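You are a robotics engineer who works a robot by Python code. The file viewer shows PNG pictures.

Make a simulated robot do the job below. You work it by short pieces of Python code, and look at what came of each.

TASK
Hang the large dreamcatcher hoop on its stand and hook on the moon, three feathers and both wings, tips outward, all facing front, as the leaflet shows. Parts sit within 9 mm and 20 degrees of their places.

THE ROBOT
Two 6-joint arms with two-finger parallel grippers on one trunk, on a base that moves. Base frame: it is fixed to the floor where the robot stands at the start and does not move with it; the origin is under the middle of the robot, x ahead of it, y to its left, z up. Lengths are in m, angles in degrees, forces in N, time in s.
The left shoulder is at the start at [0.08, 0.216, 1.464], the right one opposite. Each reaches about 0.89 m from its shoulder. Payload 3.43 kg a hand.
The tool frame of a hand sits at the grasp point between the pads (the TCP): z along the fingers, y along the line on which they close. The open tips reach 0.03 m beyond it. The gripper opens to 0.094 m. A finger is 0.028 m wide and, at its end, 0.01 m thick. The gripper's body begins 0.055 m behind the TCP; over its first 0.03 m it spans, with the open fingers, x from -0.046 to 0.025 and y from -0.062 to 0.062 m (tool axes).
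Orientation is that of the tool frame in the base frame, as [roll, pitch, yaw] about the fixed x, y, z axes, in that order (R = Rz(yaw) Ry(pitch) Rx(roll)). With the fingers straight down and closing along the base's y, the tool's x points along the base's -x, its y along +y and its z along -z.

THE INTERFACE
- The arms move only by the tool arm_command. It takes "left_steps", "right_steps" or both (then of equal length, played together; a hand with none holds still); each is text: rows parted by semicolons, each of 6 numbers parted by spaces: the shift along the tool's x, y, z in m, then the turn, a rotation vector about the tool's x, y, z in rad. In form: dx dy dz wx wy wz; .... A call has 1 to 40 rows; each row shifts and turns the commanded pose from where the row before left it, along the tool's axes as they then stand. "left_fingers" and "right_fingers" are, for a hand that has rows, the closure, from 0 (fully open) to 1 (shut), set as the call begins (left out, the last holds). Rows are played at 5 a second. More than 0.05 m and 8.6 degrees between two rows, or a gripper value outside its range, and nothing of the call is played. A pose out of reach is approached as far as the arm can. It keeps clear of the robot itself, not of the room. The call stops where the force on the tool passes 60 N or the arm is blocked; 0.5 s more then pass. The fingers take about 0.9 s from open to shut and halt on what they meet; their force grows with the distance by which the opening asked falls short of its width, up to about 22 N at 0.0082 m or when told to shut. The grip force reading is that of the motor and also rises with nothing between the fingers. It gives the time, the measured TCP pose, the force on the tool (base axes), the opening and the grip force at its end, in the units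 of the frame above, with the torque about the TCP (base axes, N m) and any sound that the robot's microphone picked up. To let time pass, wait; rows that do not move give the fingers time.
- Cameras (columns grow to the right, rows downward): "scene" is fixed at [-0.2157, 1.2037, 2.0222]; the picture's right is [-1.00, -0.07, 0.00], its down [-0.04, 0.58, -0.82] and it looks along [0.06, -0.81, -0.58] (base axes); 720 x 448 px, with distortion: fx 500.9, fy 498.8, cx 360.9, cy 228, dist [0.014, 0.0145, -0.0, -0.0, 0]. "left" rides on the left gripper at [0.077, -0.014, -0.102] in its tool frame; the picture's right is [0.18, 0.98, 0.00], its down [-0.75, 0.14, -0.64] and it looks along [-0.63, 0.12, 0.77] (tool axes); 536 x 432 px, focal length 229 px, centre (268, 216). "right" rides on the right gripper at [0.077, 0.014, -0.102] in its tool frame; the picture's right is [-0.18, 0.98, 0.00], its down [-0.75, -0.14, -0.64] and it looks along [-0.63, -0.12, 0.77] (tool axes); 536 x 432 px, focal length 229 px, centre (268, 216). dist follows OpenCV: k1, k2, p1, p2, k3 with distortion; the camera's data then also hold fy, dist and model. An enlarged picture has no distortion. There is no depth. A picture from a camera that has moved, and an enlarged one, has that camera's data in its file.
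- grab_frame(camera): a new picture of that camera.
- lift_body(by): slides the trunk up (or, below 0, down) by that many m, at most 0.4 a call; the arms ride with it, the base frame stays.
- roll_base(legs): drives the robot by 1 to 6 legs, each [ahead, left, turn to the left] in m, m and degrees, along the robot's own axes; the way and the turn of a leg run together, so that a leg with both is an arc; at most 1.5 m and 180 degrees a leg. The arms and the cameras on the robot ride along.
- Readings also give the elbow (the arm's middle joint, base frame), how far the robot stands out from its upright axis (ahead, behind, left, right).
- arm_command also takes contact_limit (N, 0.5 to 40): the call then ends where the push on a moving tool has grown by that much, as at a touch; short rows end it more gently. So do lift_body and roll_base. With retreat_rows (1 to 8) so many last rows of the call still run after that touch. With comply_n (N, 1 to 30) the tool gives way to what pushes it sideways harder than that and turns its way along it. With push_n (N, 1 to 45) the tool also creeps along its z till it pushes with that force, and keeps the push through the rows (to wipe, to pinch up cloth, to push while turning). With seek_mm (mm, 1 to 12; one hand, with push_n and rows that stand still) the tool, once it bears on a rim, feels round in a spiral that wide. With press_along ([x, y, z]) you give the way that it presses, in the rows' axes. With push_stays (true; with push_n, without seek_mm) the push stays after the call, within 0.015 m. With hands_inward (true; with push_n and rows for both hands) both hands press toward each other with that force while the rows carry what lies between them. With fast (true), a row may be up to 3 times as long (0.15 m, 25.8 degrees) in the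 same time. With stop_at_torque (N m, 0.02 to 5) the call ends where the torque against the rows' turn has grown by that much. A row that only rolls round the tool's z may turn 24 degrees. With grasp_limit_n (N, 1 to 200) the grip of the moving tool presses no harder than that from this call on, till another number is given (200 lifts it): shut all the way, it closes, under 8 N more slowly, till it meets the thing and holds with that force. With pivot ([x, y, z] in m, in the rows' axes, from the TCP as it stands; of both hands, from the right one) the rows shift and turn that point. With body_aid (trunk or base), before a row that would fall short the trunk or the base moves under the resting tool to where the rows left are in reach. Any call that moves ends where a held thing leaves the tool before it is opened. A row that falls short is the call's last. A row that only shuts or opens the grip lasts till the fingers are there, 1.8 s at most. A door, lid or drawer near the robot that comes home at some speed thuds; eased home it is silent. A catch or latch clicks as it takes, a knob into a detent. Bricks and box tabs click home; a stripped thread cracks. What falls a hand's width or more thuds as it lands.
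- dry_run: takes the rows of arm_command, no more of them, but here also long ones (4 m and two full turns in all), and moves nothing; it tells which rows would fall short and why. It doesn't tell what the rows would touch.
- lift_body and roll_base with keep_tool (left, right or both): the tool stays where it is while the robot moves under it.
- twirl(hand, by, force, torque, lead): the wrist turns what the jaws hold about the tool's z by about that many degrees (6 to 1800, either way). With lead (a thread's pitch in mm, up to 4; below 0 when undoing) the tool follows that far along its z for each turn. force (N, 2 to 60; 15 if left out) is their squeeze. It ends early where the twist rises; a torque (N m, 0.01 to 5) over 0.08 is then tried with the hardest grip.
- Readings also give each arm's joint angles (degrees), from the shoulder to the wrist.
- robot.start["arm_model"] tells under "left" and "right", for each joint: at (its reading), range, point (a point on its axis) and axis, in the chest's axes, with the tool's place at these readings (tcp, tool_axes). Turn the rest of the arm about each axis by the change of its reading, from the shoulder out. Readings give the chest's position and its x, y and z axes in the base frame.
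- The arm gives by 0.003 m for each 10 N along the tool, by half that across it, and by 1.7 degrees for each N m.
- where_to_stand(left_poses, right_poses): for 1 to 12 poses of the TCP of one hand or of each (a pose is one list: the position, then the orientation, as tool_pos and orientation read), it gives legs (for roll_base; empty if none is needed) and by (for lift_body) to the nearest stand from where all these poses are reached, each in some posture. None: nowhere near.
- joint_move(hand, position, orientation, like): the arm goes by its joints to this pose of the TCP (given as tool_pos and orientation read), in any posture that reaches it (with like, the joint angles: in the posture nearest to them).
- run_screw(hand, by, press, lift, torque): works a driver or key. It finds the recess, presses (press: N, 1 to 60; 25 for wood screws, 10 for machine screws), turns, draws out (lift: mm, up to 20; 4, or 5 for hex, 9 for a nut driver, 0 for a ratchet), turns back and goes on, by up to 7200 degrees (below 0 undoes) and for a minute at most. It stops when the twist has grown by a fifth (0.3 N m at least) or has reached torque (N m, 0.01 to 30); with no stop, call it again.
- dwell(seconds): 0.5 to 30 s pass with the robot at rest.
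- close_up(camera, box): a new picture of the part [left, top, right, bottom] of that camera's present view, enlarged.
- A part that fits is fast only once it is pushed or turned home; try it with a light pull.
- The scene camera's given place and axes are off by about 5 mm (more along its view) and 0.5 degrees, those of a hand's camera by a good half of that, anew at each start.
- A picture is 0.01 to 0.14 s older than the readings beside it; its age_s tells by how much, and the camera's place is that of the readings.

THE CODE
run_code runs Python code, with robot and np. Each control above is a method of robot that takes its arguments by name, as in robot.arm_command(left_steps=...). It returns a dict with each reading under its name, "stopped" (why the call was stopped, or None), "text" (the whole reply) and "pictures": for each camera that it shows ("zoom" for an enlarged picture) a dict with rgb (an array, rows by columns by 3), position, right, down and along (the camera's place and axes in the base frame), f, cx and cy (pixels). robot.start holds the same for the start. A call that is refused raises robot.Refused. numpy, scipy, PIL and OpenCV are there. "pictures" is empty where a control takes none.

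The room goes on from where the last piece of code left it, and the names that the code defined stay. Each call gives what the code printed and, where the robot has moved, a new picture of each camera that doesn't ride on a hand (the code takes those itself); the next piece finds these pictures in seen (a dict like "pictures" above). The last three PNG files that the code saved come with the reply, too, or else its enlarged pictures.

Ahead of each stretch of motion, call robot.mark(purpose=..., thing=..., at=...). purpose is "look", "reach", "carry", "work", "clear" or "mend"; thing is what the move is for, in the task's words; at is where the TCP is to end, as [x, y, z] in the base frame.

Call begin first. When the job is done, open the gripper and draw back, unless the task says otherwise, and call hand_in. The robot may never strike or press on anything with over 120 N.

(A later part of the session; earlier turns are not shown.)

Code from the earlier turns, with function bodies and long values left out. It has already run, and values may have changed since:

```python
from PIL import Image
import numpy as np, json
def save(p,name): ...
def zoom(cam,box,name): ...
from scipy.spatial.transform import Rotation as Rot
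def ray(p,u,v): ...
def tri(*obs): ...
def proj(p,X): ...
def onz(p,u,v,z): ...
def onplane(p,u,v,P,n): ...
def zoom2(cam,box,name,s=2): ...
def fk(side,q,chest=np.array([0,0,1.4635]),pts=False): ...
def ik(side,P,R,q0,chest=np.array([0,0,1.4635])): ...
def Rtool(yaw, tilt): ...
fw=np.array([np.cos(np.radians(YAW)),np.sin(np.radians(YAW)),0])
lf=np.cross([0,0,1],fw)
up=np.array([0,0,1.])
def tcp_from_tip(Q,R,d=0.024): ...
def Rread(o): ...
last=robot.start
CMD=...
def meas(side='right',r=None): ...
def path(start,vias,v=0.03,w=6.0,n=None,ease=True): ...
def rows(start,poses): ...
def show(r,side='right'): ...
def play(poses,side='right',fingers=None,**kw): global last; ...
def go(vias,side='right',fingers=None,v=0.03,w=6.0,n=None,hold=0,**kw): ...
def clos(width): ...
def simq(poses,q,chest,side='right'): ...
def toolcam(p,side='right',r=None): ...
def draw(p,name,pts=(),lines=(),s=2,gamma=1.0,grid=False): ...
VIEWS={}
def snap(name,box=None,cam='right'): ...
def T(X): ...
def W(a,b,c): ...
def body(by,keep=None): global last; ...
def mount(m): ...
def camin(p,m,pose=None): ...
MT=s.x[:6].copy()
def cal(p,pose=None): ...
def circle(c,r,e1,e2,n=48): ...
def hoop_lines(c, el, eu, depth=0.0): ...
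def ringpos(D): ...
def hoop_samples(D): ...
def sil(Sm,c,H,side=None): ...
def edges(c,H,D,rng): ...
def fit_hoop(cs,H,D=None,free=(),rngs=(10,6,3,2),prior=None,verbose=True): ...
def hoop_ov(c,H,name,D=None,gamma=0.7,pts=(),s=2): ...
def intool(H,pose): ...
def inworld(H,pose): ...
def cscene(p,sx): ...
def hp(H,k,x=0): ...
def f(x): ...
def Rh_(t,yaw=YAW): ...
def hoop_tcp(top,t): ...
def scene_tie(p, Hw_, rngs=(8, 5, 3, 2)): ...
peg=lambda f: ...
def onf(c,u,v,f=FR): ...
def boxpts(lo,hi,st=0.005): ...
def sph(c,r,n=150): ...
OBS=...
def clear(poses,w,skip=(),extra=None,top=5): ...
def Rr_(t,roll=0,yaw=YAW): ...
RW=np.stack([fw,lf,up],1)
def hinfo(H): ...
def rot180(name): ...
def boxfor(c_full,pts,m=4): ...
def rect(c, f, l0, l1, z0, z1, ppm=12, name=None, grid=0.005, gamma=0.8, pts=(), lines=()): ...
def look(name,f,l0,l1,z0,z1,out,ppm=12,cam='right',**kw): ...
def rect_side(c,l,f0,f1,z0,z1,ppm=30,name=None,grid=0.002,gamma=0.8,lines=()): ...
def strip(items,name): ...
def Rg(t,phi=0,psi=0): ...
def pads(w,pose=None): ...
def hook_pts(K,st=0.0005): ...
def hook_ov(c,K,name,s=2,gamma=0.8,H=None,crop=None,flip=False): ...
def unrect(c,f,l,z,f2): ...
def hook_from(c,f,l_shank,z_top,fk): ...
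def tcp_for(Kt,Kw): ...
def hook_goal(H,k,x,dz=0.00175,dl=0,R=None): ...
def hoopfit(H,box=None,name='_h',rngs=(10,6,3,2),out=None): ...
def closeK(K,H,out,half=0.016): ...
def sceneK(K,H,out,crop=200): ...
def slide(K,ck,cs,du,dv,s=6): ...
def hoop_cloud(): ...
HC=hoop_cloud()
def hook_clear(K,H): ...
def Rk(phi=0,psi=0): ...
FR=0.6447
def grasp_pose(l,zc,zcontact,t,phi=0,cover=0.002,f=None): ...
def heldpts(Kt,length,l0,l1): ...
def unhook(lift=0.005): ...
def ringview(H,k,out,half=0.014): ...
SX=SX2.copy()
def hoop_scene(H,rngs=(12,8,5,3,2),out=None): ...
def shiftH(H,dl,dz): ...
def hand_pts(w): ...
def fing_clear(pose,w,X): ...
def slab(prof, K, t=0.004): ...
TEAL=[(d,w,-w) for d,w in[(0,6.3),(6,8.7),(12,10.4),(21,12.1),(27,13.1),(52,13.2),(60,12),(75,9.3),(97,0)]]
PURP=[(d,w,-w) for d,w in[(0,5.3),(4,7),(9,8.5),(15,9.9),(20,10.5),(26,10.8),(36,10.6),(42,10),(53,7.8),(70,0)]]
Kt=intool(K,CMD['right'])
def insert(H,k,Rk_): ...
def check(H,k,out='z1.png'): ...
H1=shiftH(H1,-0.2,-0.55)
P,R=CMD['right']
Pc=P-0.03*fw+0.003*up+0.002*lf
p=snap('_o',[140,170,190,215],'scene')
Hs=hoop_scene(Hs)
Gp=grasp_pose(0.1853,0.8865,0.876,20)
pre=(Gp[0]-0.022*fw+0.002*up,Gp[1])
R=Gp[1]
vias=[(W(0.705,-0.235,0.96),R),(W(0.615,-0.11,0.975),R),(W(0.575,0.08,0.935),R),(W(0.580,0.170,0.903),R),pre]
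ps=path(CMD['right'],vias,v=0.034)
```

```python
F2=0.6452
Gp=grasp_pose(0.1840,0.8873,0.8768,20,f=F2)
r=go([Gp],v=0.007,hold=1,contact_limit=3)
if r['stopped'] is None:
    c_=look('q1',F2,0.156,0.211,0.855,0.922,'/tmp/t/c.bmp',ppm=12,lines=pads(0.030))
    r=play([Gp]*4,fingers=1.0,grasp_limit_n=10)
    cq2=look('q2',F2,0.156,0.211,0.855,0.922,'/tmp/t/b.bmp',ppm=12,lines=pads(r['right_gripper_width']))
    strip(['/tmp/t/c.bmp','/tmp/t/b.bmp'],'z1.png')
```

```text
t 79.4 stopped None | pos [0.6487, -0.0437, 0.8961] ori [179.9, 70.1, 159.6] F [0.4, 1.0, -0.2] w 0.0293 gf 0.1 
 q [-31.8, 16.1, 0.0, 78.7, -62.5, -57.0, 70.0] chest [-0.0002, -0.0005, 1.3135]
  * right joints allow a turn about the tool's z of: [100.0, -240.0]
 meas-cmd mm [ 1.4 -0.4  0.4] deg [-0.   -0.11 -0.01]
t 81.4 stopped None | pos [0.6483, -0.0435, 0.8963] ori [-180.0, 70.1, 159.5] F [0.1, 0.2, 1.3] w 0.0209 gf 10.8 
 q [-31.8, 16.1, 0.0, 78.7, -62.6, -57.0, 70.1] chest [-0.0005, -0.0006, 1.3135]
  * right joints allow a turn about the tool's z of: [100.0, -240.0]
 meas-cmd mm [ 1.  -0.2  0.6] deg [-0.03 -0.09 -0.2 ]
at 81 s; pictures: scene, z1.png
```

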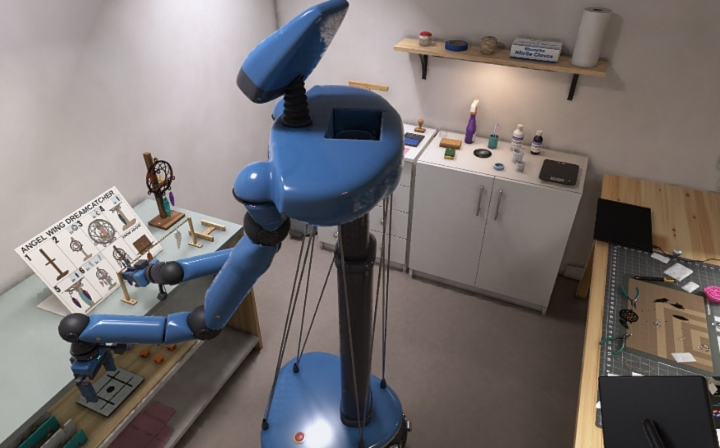

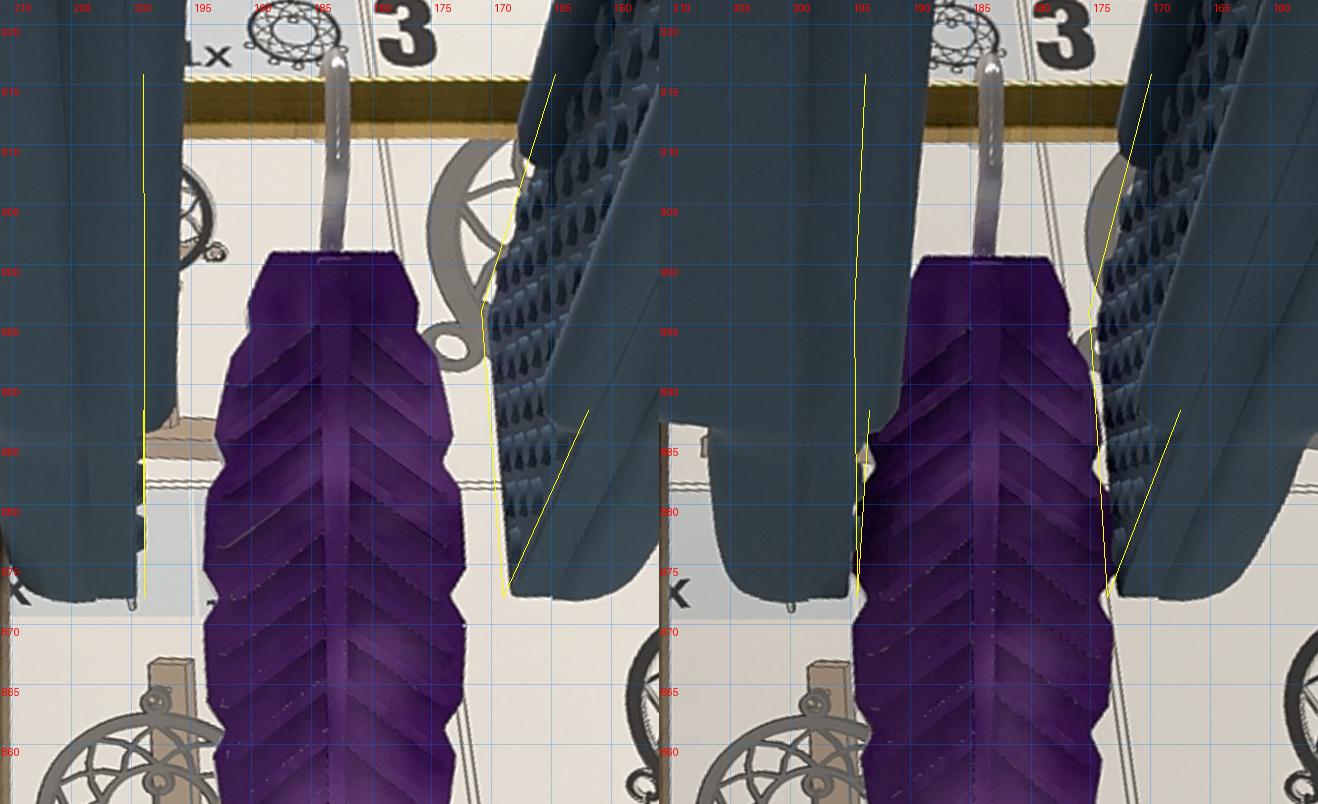

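```python
K=hook_from(cq2,F2,0.1834,0.9177,F2);K=(K[0],Rk(0.6));print(T(K[0]),'rail top',T(unrect(cq2,F2,0.183,0.9152,F2-0.002)));Kt=intool(K,CMD['right'])
OBS.pop('p2');uh=unhook(0.005);R=uh[-1][1]
Hs=hoop_scene(Hs)
end=tcp_for(Kt,hook_goal(Hs,'L1',-0.020,0.0014,R=Rk(2)));print(T(end[0]))
vias=[(W(0.580,0.172,0.908),R),(W(0.566,0.03,0.925),R),(W(0.570,-0.14,0.945),R),(W(0.63,-0.222,0.95),R),(W(0.73,-0.218,0.94),end[1]),(W(0.778,-0.196,0.924),end[1]),end]
ps=uh+path(uh[-1],vias,v=0.032);clear(ps[4:],0.021,extra=heldpts(Kt,0.07,-.011,.011),top=8);print(len(ps))
tealpts=slab(TEAL,hook_goal(Hs,'C',0,-0.004))
for w in(0.021,0.026,0.028):print(w,fing_clear(tcp_for(Kt,hook_goal(Hs,'L1',0,-0.0035,R=Rk(2))),w,tealpts),fing_clear(tcp_for(Kt,hook_goal(Hs,'L1',0,0.0015,R=Rk(2))),w,HC@Hs[1].T+Hs[0]))
```

```text
[0.6452 0.1839 0.9154] rail top [0.6432 0.1832 0.9144]
n 364 inl 330 med 0.24
slid 0.7
hoop [ 0.8412 -0.2254  1.0049] rot(fw,lf,up) [ 1.79 -0.06  0.21] top [ 0.8411 -0.2279  1.0825]
[ 0.7981 -0.1875  0.9185]
clear: [(('cam', 'postR'), np.float64(4.0), 25), (('fing', 'rail'), np.float64(5.3), 0), (('fing', 'tealH'), np.float64(7.1), 26), (('fing', 'postL'), np.float64(8.2), 0), (('fing', 'w2'), np.float64(10.5), 1), (('held', 'rail'), np.float64(10.8), 0), (('fing', 'hoop'), np.float64(14.8), 26), (('held', 'tealH'), np.float64(18.0), 26)]
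31
0.021 [34.7, 3.8] [6.5, 6.2]
0.026 [37.1, 1.3] [8.4, 3.7]
0.028 [38.1, 0.4] [9.1, 2.8]
at 81 s; pictures: 210_zoom.png
```

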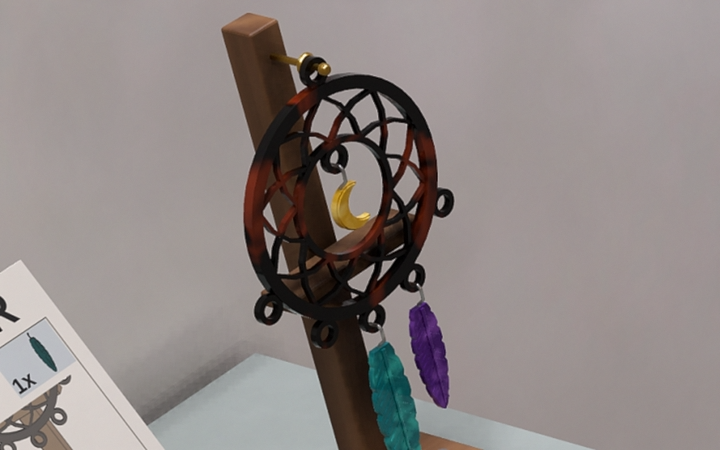

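```python
def cube_lines(c,M,h):
    Ls=[]
    for ax in range(3):
        o=[i for i in range(3) if i!=ax]
        for s1 in(-1,1):
            for s2 in(-1,1):
                b=c+M[:,o[0]]*s1*h[o[0]]+M[:,o[1]]*s2*h[o[1]];Ls.append([b-M[:,ax]*h[ax],b+M[:,ax]*h[ax]])
    return Ls
tm,Mm=mount(MT)
def cam_ov(p,name,h=(0.013,0.013,0.011),back=0.013):
    P,R=p['cmd'];c=cscene(p,SX);cc=P+R@(tm-back*Mm[:,2])
    draw(c,'/tmp/t/a.bmp',lines=cube_lines(cc,R@Mm,h),s=3,gamma=0.6);u,v=proj(c,cc)*3
    Image.open('/tmp/t/a.bmp').crop((int(u-250),int(v-330),int(u+250),int(v+220))).save(name)
S0=cscene(robot.start['pictures']['scene'],SX);u,v=proj(S0,CMD['right'][0]+CMD['right'][1]@tm)
pn=snap('scam',[u-30,v-25,u+30,v+20],'scene')
cam_ov(pn,'/tmp/t/c.bmp');cam_ov(VIEWS['sm2'],'/tmp/t/d.bmp');cam_ov(VIEWS['shp'],'/tmp/t/e.bmp');strip(['/tmp/t/c.bmp','/tmp/t/d.bmp','/tmp/t/e.bmp'],'z1.png')
```

```text
at 81 s; pictures: z1.png
```

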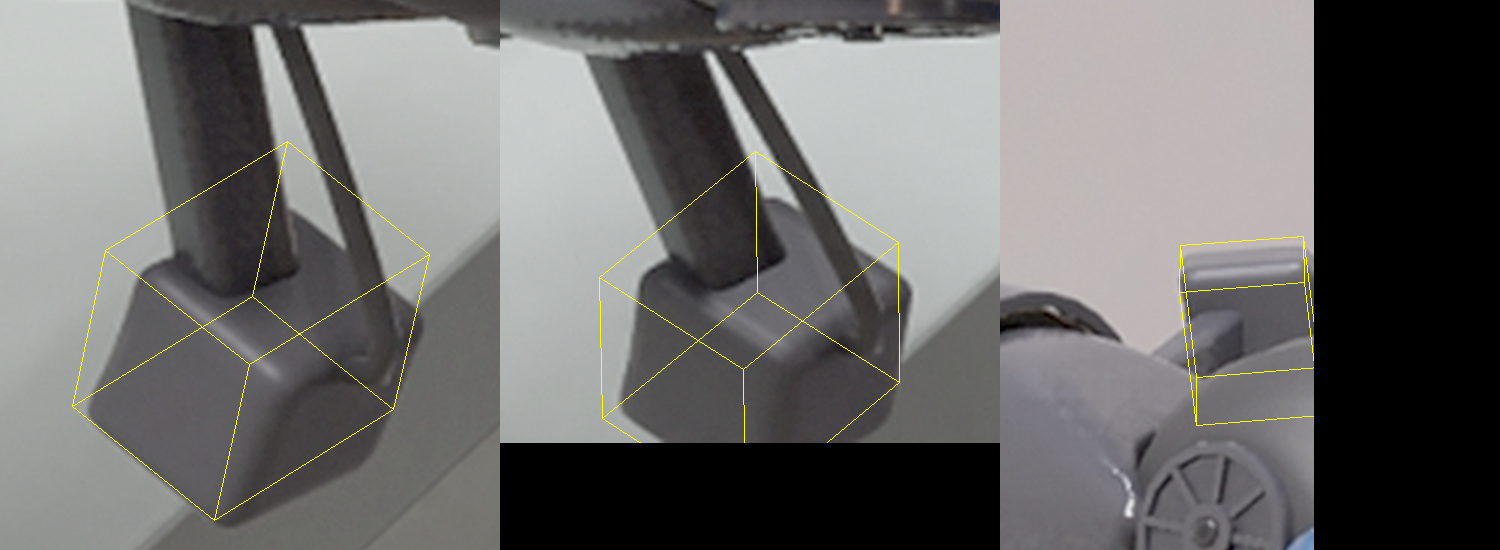

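```python
_hp_old=hand_pts
CAMBOX=boxpts(np.array([-.0145,-.0145,-.014]),np.array([.0145,.0145,.014]),.003)@Mm.T+(tm-0.015*Mm[:,2])
def hand_pts(w):
    d=_hp_old(w);d['cam']=np.concatenate([CAMBOX,boxpts(np.array([.03,0.0,-.135]),np.array([.075,.022,-.108]))]);return d
vias=[(W(0.580,0.172,0.908),R),(W(0.566,0.03,0.925),R),(W(0.570,-0.14,0.945),R),(W(0.63,-0.222,0.95),R),(W(0.73,-0.220,0.94),end[1]),(W(0.780,-0.201,0.925),end[1]),end]
ps=uh+path(uh[-1],vias,v=0.032);clear(ps[4:],0.021,extra=heldpts(Kt,0.07,-.011,.011),top=8);print(len(ps))
print(robot.dry_run(right_steps=rows(CMD['right'],ps))['text'])
```

```text
clear: [(('fing', 'rail'), np.float64(5.3), 0), (('fing', 'tealH'), np.float64(7.1), 26), (('cam', 'postR'), np.float64(7.4), 26), (('fing', 'postL'), np.float64(8.2), 0), (('fing', 'w2'), np.float64(10.5), 1), (('held', 'rail'), np.float64(10.8), 0), (('fing', 'hoop'), np.float64(14.8), 26), (('held', 'tealH'), np.float64(18.0), 26)]
31
every row is in reach
at 81 s; pictures: scene
```

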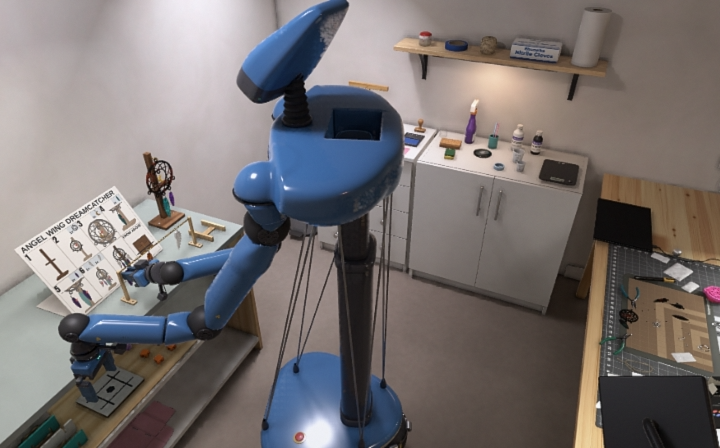

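```python
robot.mark(purpose='carry',thing='purple feather',at=tcp_for(Kt,hook_goal(Hs,'L1',0,-0.0035,R=Rk(2)))[0].tolist())
r=play(ps+[ps[-1]])
Hs=hoop_scene(Hs);cr=ringview(Hs,'L1','z1.png')
K=inworld(Kt,CMD['right']);ck=closeK(K,Hs,'z2.png')
p=snap('_o',[140,160,230,240],'scene');draw(p,'z3.png')
```

```text
t 88.1 stopped None | pos [0.6836, -0.4524, 0.917] ori [176.1, 70.0, 156.0] F [0.7, -0.3, -0.2] w 0.0209 gf 10.9 
 q [22.2, 16.1, 0.0, 82.8, 4.7, -28.9, -3.5] chest [-0.0003, -0.0007, 1.3135]
  * right joints allow a turn about the tool's z of: [170.0, -170.0]
 meas-cmd mm [ 0.1  0.3 -1.5] deg [-0.08 -0.02 -0.04]
n 368 inl 335 med 0.24
slid 0.6
hoop [ 0.8412 -0.2254  1.0049] rot(fw,lf,up) [ 1.79 -0.07  0.21] top [ 0.8411 -0.2279  1.0825]
at 88 s; pictures: scene, z1.png, z2.png, z3.png
```

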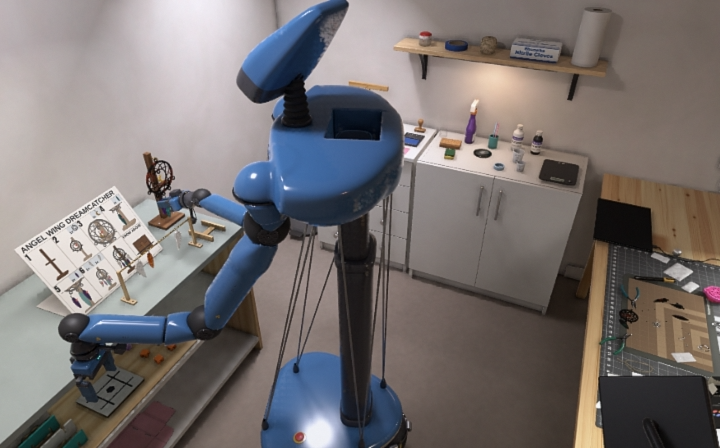

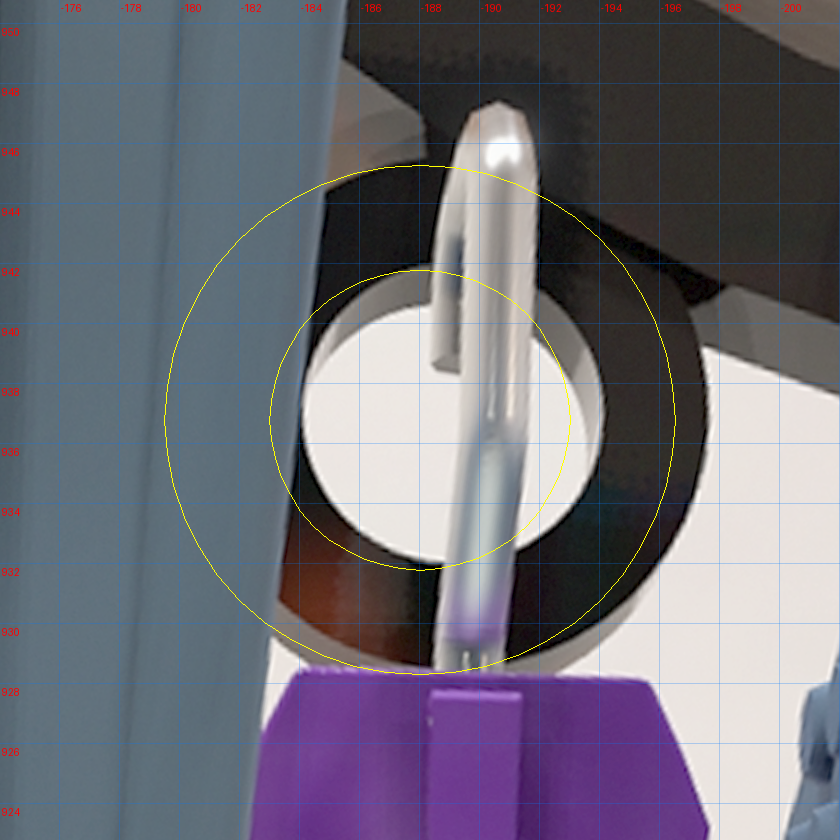

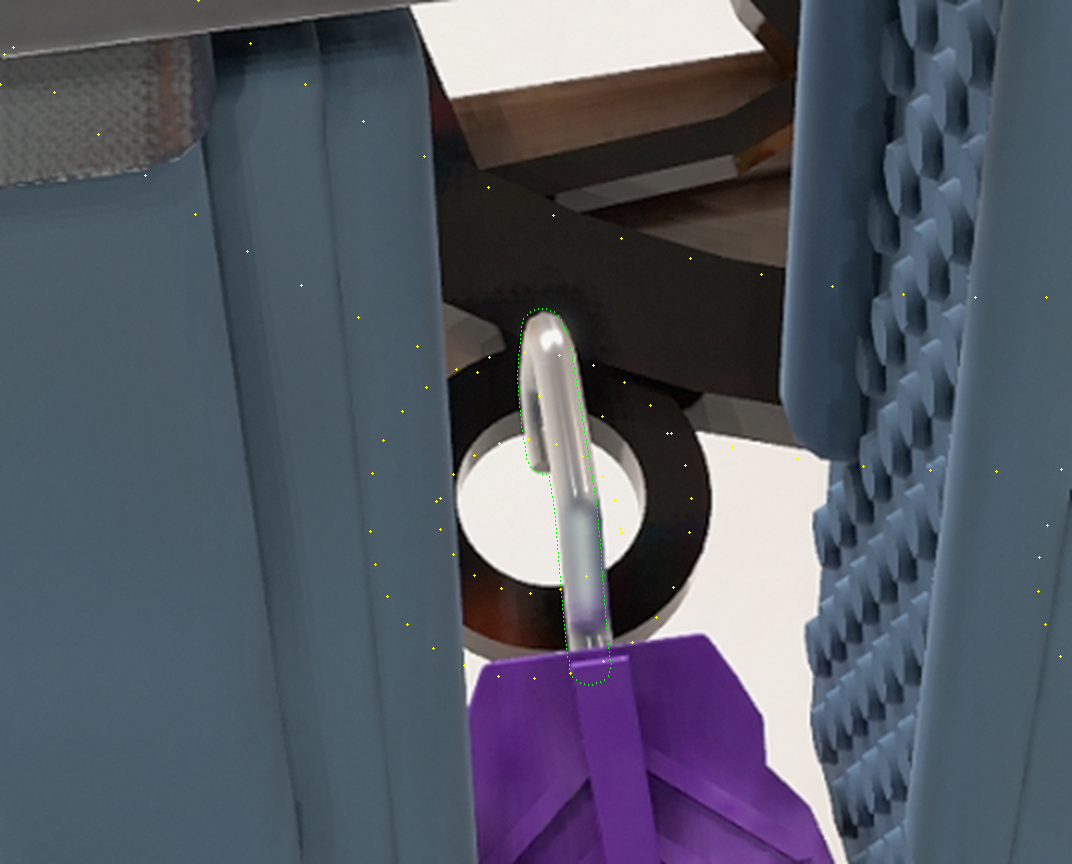

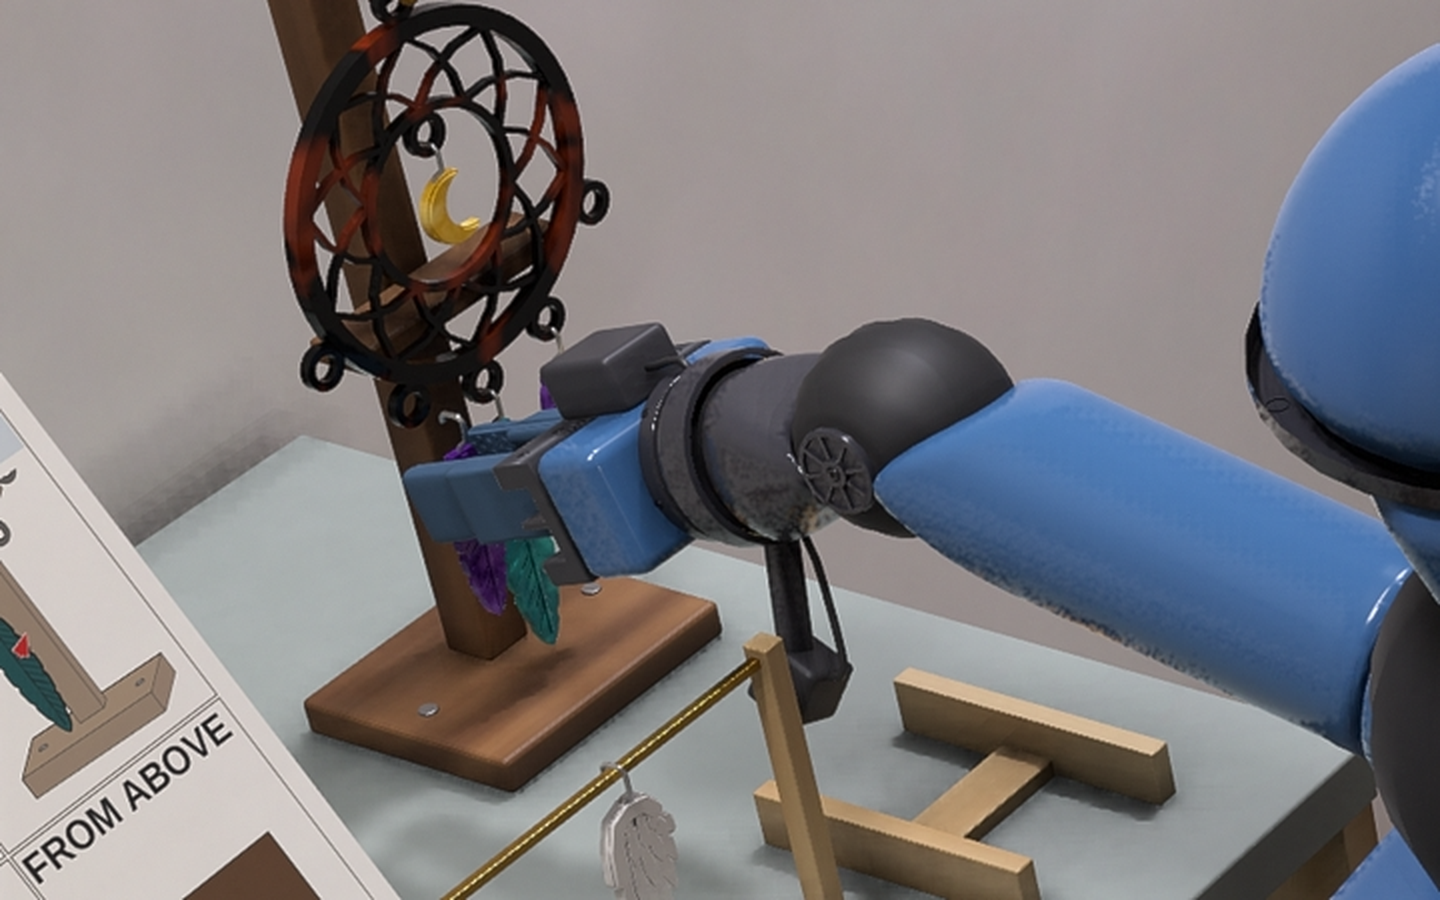

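```python
H1=shiftH(Hs,-1.1,0.2)
print('hook rel ring mm',T(K[0]-hp(H1,'L1'))*1000)
cs=sceneK(K,H1,'z1.png')
```

```text
hook rel ring mm [-20.0054   1.0933   1.1917]
tie [-0.73 -0.39  0.47] 310 291
at 88 s; pictures: z1.png
```

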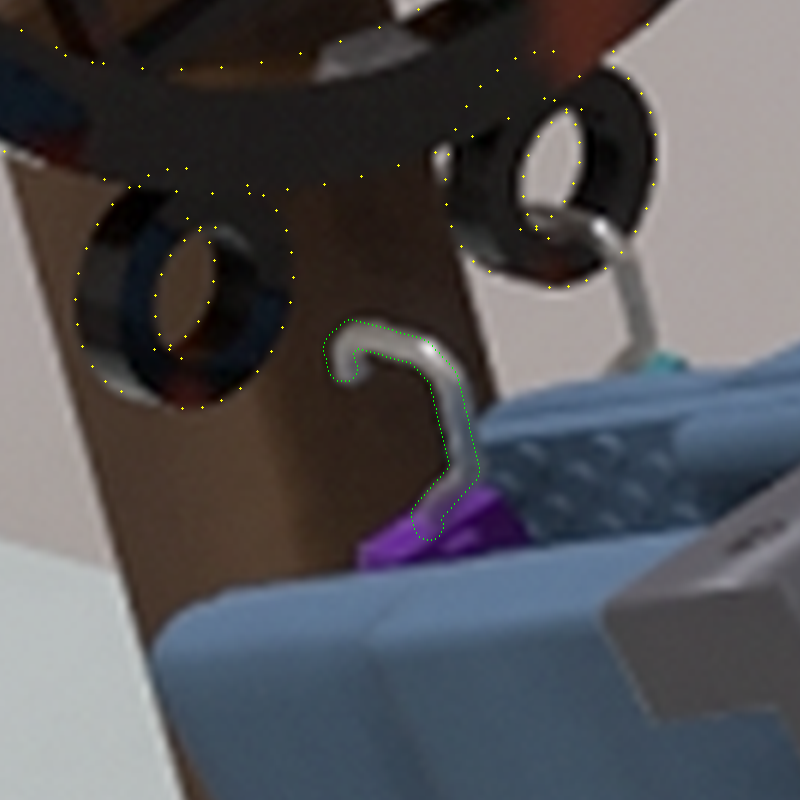

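```python
K=slide(K,ck,cs,4,2);Kt=intool(K,CMD['right'])
r=insert(H1,'L1',Rk(2));Hs=hoop_scene(Hs);check(H1,'L1')
```

```text
slide mm -0.35 g [-10.1058  -7.6056] res px [ 0.4855 -0.645 ]
t 89.6 stopped None | pos [0.7018, -0.4611, 0.9192] ori [176.2, 70.0, 155.9] F [0.1, 0.2, 0.9] w 0.0209 gf 10.5 
 q [22.2, 19.4, 0.0, 78.2, 4.9, -27.7, -3.8] chest [-0.0002, -0.0007, 1.3135]
  * right joints allow a turn about the tool's z of: [170.0, -170.0]
 meas-cmd mm [ 0.4 -0.6  0.4] deg [-0.11 -0.   -0.23]
n 356 inl 318 med 0.24
slid 0.0
hoop [ 0.8412 -0.2254  1.0049] rot(fw,lf,up) [ 1.79 -0.08  0.18] top [ 0.8411 -0.2279  1.0825]
tie [-0.78 -0.42  0.5 ] 307 285
at 90 s; pictures: scene, z1.png
```

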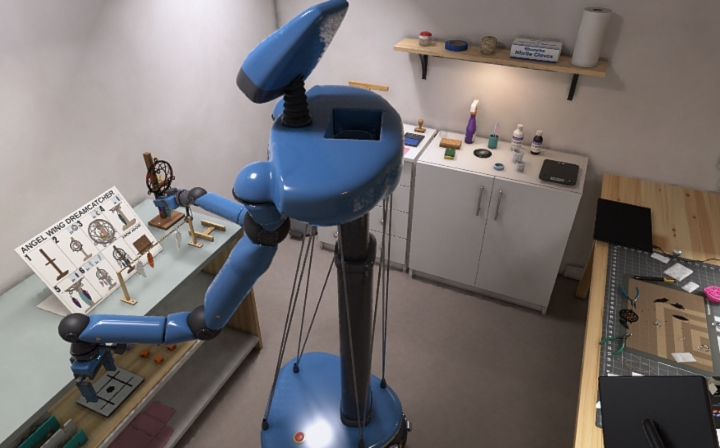

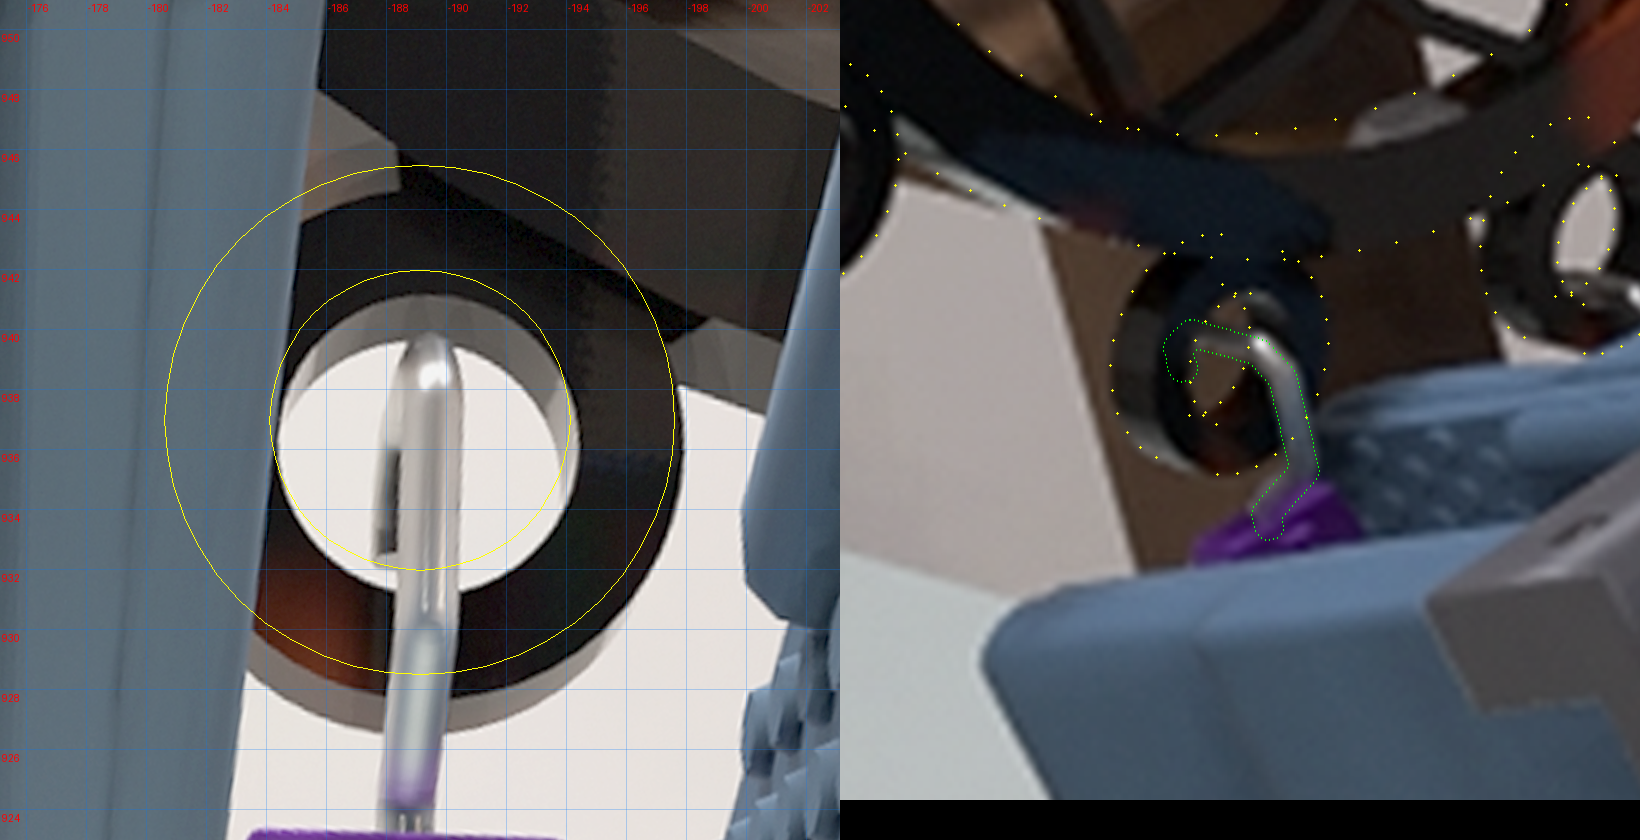

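```python
H1=shiftH(H1,-0.3,-0.75)
r=go([tcp_for(Kt,hook_goal(H1,'L1',0.0,-0.0037,R=Rk(2)))],n=2,hold=1)
P,R=CMD['right'];Pc=P-0.026*fw+0.005*up-0.004*lf
robot.mark(purpose='clear',thing='purple feather',at=Pc.tolist())
ps=[CMD['right']]*5+path(CMD['right'],[(P-0.010*fw+0.001*up-0.0018*lf,R),(Pc,R)],v=0.009);clear(ps,0.026,skip=('hoop','tealH'),top=3)
r=play(ps,fingers=clos(0.026))
Hs=hoop_scene(Hs)
c_=look('_f',0.841,-0.285,-0.165,0.80,0.96,'z1.png',ppm=6,grid=0.01)
p=snap('_o',[132,150,200,225],'scene');draw(p,'z2.png')
```

```text
t 90.3 stopped None | pos [0.7027, -0.4622, 0.9128] ori [176.2, 70.0, 155.9] F [0.2, -0.8, 0.2] w 0.0209 gf 10.2 
 q [22.2, 19.6, 0.0, 76.9, 5.2, -26.5, -4.1] chest [-0.0002, -0.0008, 1.3135]
  * right joints allow a turn about the tool's z of: [170.0, -170.0]
 meas-cmd mm [ 0.7 -1.1 -0.2] deg [-0.11 -0.   -0.23]
clear: [(('cam', 'postR'), np.float64(11.8), 7), (('fing', 'stpost'), np.float64(19.2), 0), (('wrist', 'postR'), np.float64(26.1), 6)]
t 92.7 stopped None | pos [0.6758, -0.4555, 0.9174] ori [176.2, 69.9, 156.1] F [0.3, 0.2, -0.4] w 0.0261 gf 0.1 
 q [22.8, 15.2, 0.0, 84.2, 5.8, -29.5, -4.7] chest [-0.0004, -0.0007, 1.3135]
  * right joints allow a turn about the tool's z of: [170.0, -170.0]
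 meas-cmd mm [-0.5  0.3 -0.6] deg [-0.07  0.09 -0.03]
n 370 inl 332 med 0.24
slid 0.6
hoop [ 0.8412 -0.228   1.0049] rot(fw,lf,up) [-0.05 -0.08  0.23] top [ 0.841  -0.228   1.0826]
at 93 s; pictures: scene, z1.png, z2.png
```

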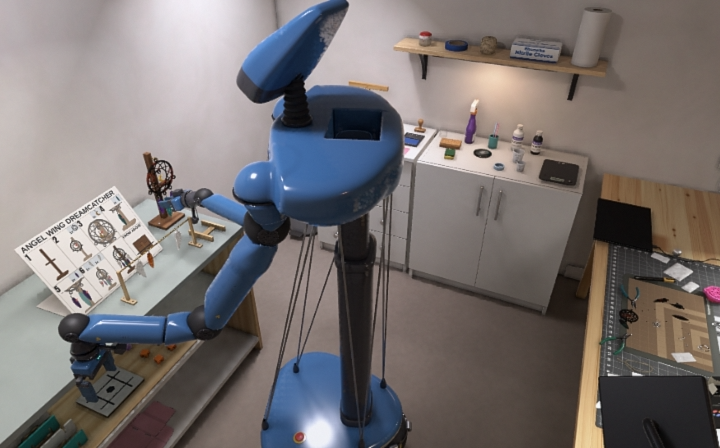

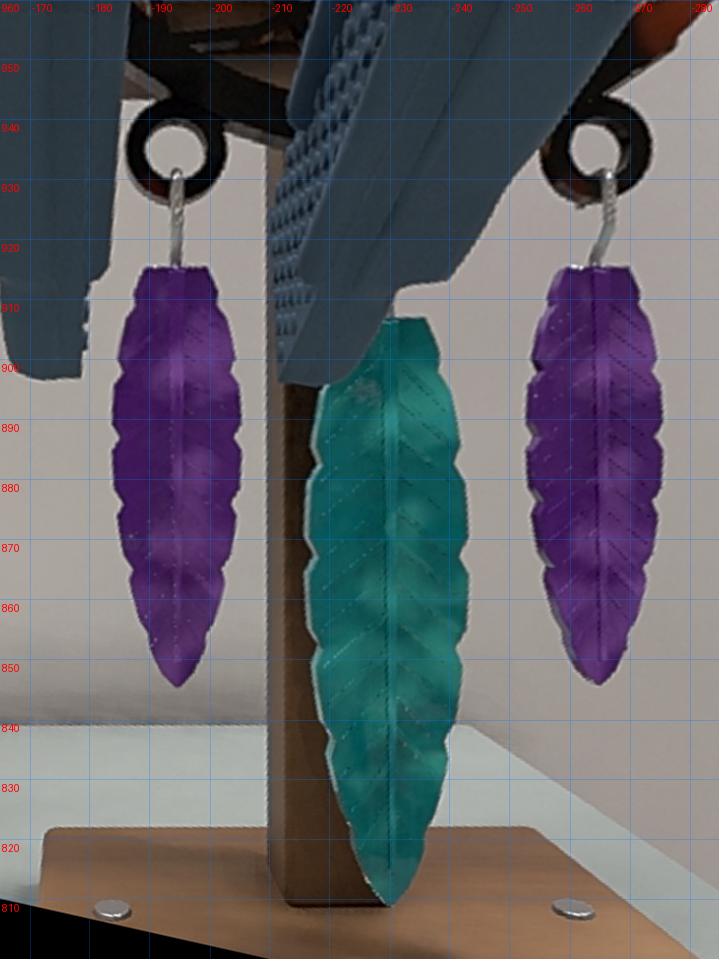

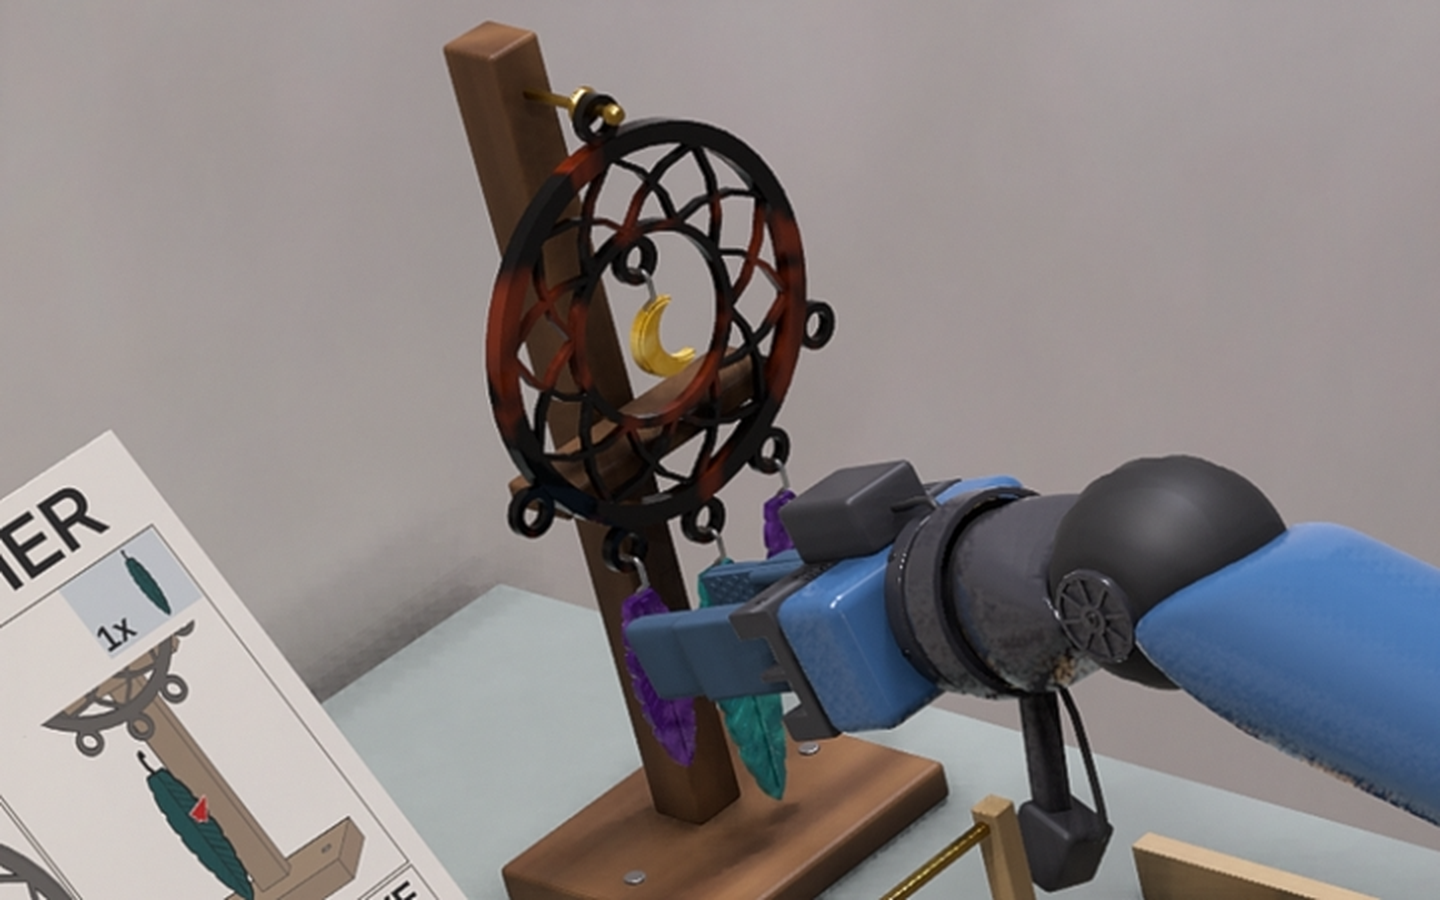

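```python
def Rk(phi=0,psi=0,pitch=0):
    return Rot.from_rotvec(up*np.radians(psi)).as_matrix()@Rot.from_rotvec(fw*np.radians(phi)).as_matrix()@Rot.from_rotvec(lf*np.radians(pitch)).as_matrix()@RW
def tiltH(H,a):
    pv=hp(H,'top')+0.003*up;Rr=Rot.from_rotvec(fw*np.radians(a)).as_matrix();return (pv+Rr@(H[0]-pv),Rr@H[1])
def world_cloud(H):
    return np.concatenate([HC@H[1].T+H[0],slab(PURP,hook_goal(H,'L1',0,-0.004)),slab(PURP,hook_goal(H,'R1',0,-0.004))])
def evalwing(side,th,zc,pitch,roll,H,cover=0.0025):
    sg=1 if side=='R2' else -1
    K0=(W(FR,0,0.915),RW);G=grasp_pose(sg*0.0025,zc,0.8785,th,cover=cover);Kt_=intool(K0,G)
    X=world_cloud(H);X=X[np.linalg.norm(X-hp(H,side),axis=1)<0.09];Rw=Rk(-sg*roll,0,pitch);o=[]
    for x,dz,w in[(-.0008,.0016,.031),(-.0003,-.0036,.031),(-.0003,-.0036,.037)]:
        Gk=hook_goal(H,side,x,dz,R=Rw);o.append(min(fing_clear(tcp_for(Kt_,Gk),w,X)))
    hk=max((hook_clear(hook_goal(H,side,-.001,dz,R=Rw),H),dz) for dz in(.001,.0015,.002))
    c=camin(VIEWS['e'],MT);top=Kt_[0]+Kt_[1]@[-.0034,0,.001];vis=(tm[0]-top[0])/(top[2]-tm[2])
    cam=9
    for x,dz in[(-.02,.0016),(0,-.004)]:
        P,R=tcp_for(Kt_,hook_goal(H,side,x,dz,R=Rw));Y=T(hand_pts(.03)['cam']@R.T+P)
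        for k in('postR','rail'):
            lo,hi=OBS[k];cam=min(cam,np.linalg.norm(np.maximum(0,np.maximum(np.array(lo)-Y,Y-np.array(hi))),axis=1).min())
    railtop=0.910-(zc+0.014/np.cos(np.radians(th))+0.002*np.tan(np.radians(th))+0.005)
    print(side,'th',th,'zc',zc,'pitch',pitch,'roll',roll,'fing',o,'hook',hk,'vis %.1f'%((1.075-vis)*(top[2]-tm[2])*1000),'cam %.0f'%(cam*1000),'rail %.0f'%(railtop*1000))
for a in [(10,.879,12,3),(10,.879,10,6),(10,.876,10,6),(10,.873,8,6),(15,.876,10,8),(20,.874,8,8),(20,.874,0,12),(20,.879,0,16)]:evalwing('R2',*a,Hs)
Ht5=tiltH(Hs,5.5)
for a in [(30,.878,13,8),(30,.875,13,8),(30,.875,13,14),(25,.875,15,8),(25,.875,18,5),(25,.873,18,8),(20,.873,20,5),(30,.875,8,20)]:evalwing('L2',*a,Ht5);evalwing('L2',*a,Hs)
```

```text
R2 th 10 zc 0.879 pitch 12 roll 3 fing [0.3, -1.4, -1.4] hook (np.float64(1.7), 0.002) vis 18.6 cam 119 rail 11
R2 th 10 zc 0.879 pitch 10 roll 6 fing [0.1, -0.6, -2.1] hook (np.float64(1.8), 0.002) vis 18.6 cam 124 rail 11
R2 th 10 zc 0.876 pitch 10 roll 6 fing [0.1, -0.6, -1.3] hook (np.float64(1.8), 0.002) vis 15.6 cam 124 rail 14
R2 th 10 zc 0.873 pitch 8 roll 6 fing [-0.1, -0.1, -1.2] hook (np.float64(1.8), 0.002) vis 12.7 cam 125 rail 17
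R2 th 15 zc 0.876 pitch 10 roll 8 fing [1.0, 0.4, -1.9] hook (np.float64(1.8), 0.002) vis 13.4 cam 125 rail 14
R2 th 20 zc 0.874 pitch 8 roll 8 fing [1.0, 0.6, -1.4] hook (np.float64(1.8), 0.002) vis 9.6 cam 124 rail 15
R2 th 20 zc 0.874 pitch 0 roll 12 fing [2.9, 2.5, 0.1] hook (np.float64(1.9), 0.001) vis 9.6 cam 132 rail 15
R2 th 20 zc 0.879 pitch 0 roll 16 fing [4.7, 3.4, 0.5] hook (np.float64(1.9), 0.001) vis 14.3 cam 135 rail 10
L2 th 30 zc 0.878 pitch 13 roll 8 fing [-1.0, -2.5, -2.9] hook (np.float64(1.7), 0.002) vis 10.8 cam 38 rail 10
L2 th 30 zc 0.878 pitch 13 roll 8 fing [1.0, 0.3, -2.2] hook (np.float64(1.7), 0.002) vis 10.8 cam 32 rail 10
L2 th 30 zc 0.875 pitch 13 roll 8 fing [-1.0, -1.5, -1.5] hook (np.float64(1.7), 0.002) vis 8.2 cam 36 rail 13
L2 th 30 zc 0.875 pitch 13 roll 8 fing [1.0, 0.7, -1.2] hook (np.float64(1.7), 0.002) vis 8.2 cam 30 rail 13
L2 th 30 zc 0.875 pitch 13 roll 14 fing [1.4, 0.7, -1.2] hook (np.float64(1.7), 0.002) vis 8.2 cam 37 rail 13
L2 th 30 zc 0.875 pitch 13 roll 14 fing [4.0, 4.1, 1.7] hook (np.float64(1.7), 0.002) vis 8.2 cam 30 rail 13
L2 th 25 zc 0.875 pitch 15 roll 8 fing [-0.2, -0.3, -0.4] hook (np.float64(1.6), 0.002) vis 9.2 cam 27 rail 14
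L2 th 25 zc 0.875 pitch 15 roll 8 fing [1.0, 1.0, -0.6] hook (np.float64(1.6), 0.002) vis 9.2 cam 21 rail 14
L2 th 25 zc 0.875 pitch 18 roll 5 fing [1.2, 0.7, 0.7] hook (np.float64(1.3), 0.002) vis 9.2 cam 36 rail 14
L2 th 25 zc 0.875 pitch 18 roll 5 fing [1.2, 0.7, 0.7] hook (np.float64(1.3), 0.002) vis 9.2 cam 31 rail 14
L2 th 25 zc 0.873 pitch 18 roll 8 fing [2.4, 1.9, 1.9] hook (np.float64(1.3), 0.002) vis 7.4 cam 35 rail 16
L2 th 25 zc 0.873 pitch 18 roll 8 fing [2.6, 2.7, 1.9] hook (np.float64(1.3), 0.002) vis 7.4 cam 29 rail 16
L2 th 20 zc 0.873 pitch 20 roll 5 fing [4.0, 3.5, 3.5] hook (np.float64(1.2), 0.002) vis 8.7 cam 26 rail 16
L2 th 20 zc 0.873 pitch 20 roll 5 fing [4.0, 3.5, 3.5] hook (np.float64(1.2), 0.002) vis 8.7 cam 20 rail 16
L2 th 30 zc 0.875 pitch 8 roll 20 fing [4.3, 3.4, 0.9] hook (np.float64(1.8), 0.002) vis 8.2 cam 23 rail 13
L2 th 30 zc 0.875 pitch 8 roll 20 fing [6.8, 6.8, 4.5] hook (np.float64(1.8), 0.002) vis 8.2 cam 16 rail 13
at 93 s; pictures: none, as the robot has not moved
```

```python
for a in [(20,.869,0,12),(20,.869,6,10),(20,.868,8,8),(25,.868,6,9),(25,.867,0,11),(20,.871,8,11),(15,.870,12,8),(15,.870,10,10)]:evalwing('R2',*a,Hs)
for a in [(25,.868,14,12),(25,.868,14,15),(25,.870,15,13),(30,.867,8,16),(30,.868,10,15),(22,.870,17,10),(25,.868,12,16)]:evalwing('L2',*a,Ht5)
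```

```text
R2 th 20 zc 0.869 pitch 0 roll 12 fing [3.6, 5.0, 2.9] hook (np.float64(1.9), 0.001) vis 4.9 cam 133 rail 20
R2 th 20 zc 0.869 pitch 6 roll 10 fing [2.6, 4.2, 2.2] hook (np.float64(1.9), 0.002) vis 4.9 cam 127 rail 20
R2 th 20 zc 0.868 pitch 8 roll 8 fing [1.8, 3.8, 2.0] hook (np.float64(1.8), 0.002) vis 4.0 cam 125 rail 21
R2 th 25 zc 0.868 pitch 6 roll 9 fing [2.2, 3.8, 2.0] hook (np.float64(1.9), 0.002) vis 2.8 cam 124 rail 21
R2 th 25 zc 0.867 pitch 0 roll 11 fing [3.3, 5.0, 3.0] hook (np.float64(1.9), 0.001) vis 1.9 cam 129 rail 22
R2 th 20 zc 0.871 pitch 8 roll 11 fing [2.8, 3.9, 1.8] hook (np.float64(1.8), 0.002) vis 6.8 cam 126 rail 18
R2 th 15 zc 0.87 pitch 12 roll 8 fing [2.0, 3.1, 1.4] hook (np.float64(1.7), 0.002) vis 7.6 cam 125 rail 20
R2 th 15 zc 0.87 pitch 10 roll 10 fing [2.6, 4.3, 2.3] hook (np.float64(1.8), 0.002) vis 7.6 cam 127 rail 20
L2 th 25 zc 0.868 pitch 14 roll 12 fing [3.3, 3.9, 2.9] hook (np.float64(1.6), 0.002) vis 2.8 cam 19 rail 21
L2 th 25 zc 0.868 pitch 14 roll 15 fing [4.4, 5.7, 4.2] hook (np.float64(1.6), 0.002) vis 2.8 cam 20 rail 21
L2 th 25 zc 0.87 pitch 15 roll 13 fing [2.9, 3.3, 2.2] hook (np.float64(1.5), 0.002) vis 4.6 cam 24 rail 19
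L2 th 30 zc 0.867 pitch 8 roll 16 fing [3.9, 5.3, 3.7] hook (np.float64(1.8), 0.002) vis 1.3 cam 16 rail 21
L2 th 30 zc 0.868 pitch 10 roll 15 fing [3.2, 4.5, 2.8] hook (np.float64(1.8), 0.002) vis 2.2 cam 23 rail 20
L2 th 22 zc 0.87 pitch 17 roll 10 fing [4.0, 3.5, 3.5] hook (np.float64(1.4), 0.002) vis 5.3 cam 21 rail 19
L2 th 25 zc 0.868 pitch 12 roll 16 fing [4.4, 5.9, 4.3] hook (np.float64(1.7), 0.002) vis 2.8 cam 14 rail 21
at 93 s; pictures: none, as the robot has not moved
```

```python
F2=0.645
Gw=grasp_pose(0.1357,0.871,0.8795,20,cover=0.003,f=F2);pre=(Gw[0]-0.022*fw+0.002*up,Gw[1]);R=Gw[1]
OBS['tealH']=([0.838,-0.275,0.808],[0.845,-0.182,0.93])
vias=[(W(0.765,-0.213,0.945),R),(W(0.695,-0.205,0.978),R),(W(0.615,-0.09,0.975),R),(W(0.577,0.06,0.925),R),(W(0.584,0.126,0.887),R),pre]
ps=path(CMD['right'],vias,v=0.032);clear(ps,0.042,top=6);print(len(ps))
```

```text
clear: [(('fing', 'w2'), np.float64(11.3), 20), (('fing', 'orange'), np.float64(14.1), 20), (('cam', 'postR'), np.float64(14.3), 0), (('fing', 'tealH'), np.float64(14.3), 0), (('fing', 'hoop'), np.float64(18.2), 0), (('fing', 'rail'), np.float64(26.6), 20)]
21
at 93 s; pictures: none, as the robot has not moved
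```

```python
robot.mark(purpose='reach',thing='right wing',at=Gw[0].tolist())
r=play(ps+[ps[-1]],fingers=clos(0.042))
cw0=look('w0',F2,0.10,0.17,0.81,0.925,'z1.png',ppm=9,lines=pads(0.042))
p=snap('w0f');draw(p,'z2.png');rot180('z2.png')
```

```text
t 97.4 stopped None | pos [0.6051, -0.0794, 0.8819] ori [-179.5, 69.9, 160.3] F [-1.6, -0.2, -0.9] w 0.042 gf 0.0 
 q [-30.6, 7.0, 0.0, 88.9, -61.2, -56.4, 67.9] chest [-0.0005, -0.0007, 1.3135]
  * right joints allow a turn about the tool's z of: [100.0, -240.0]
 meas-cmd mm [ 0.2 -0.3 -1.4] deg [-0.13  0.15  0.13]
at 97 s; pictures: scene, z1.png, z2.png
```

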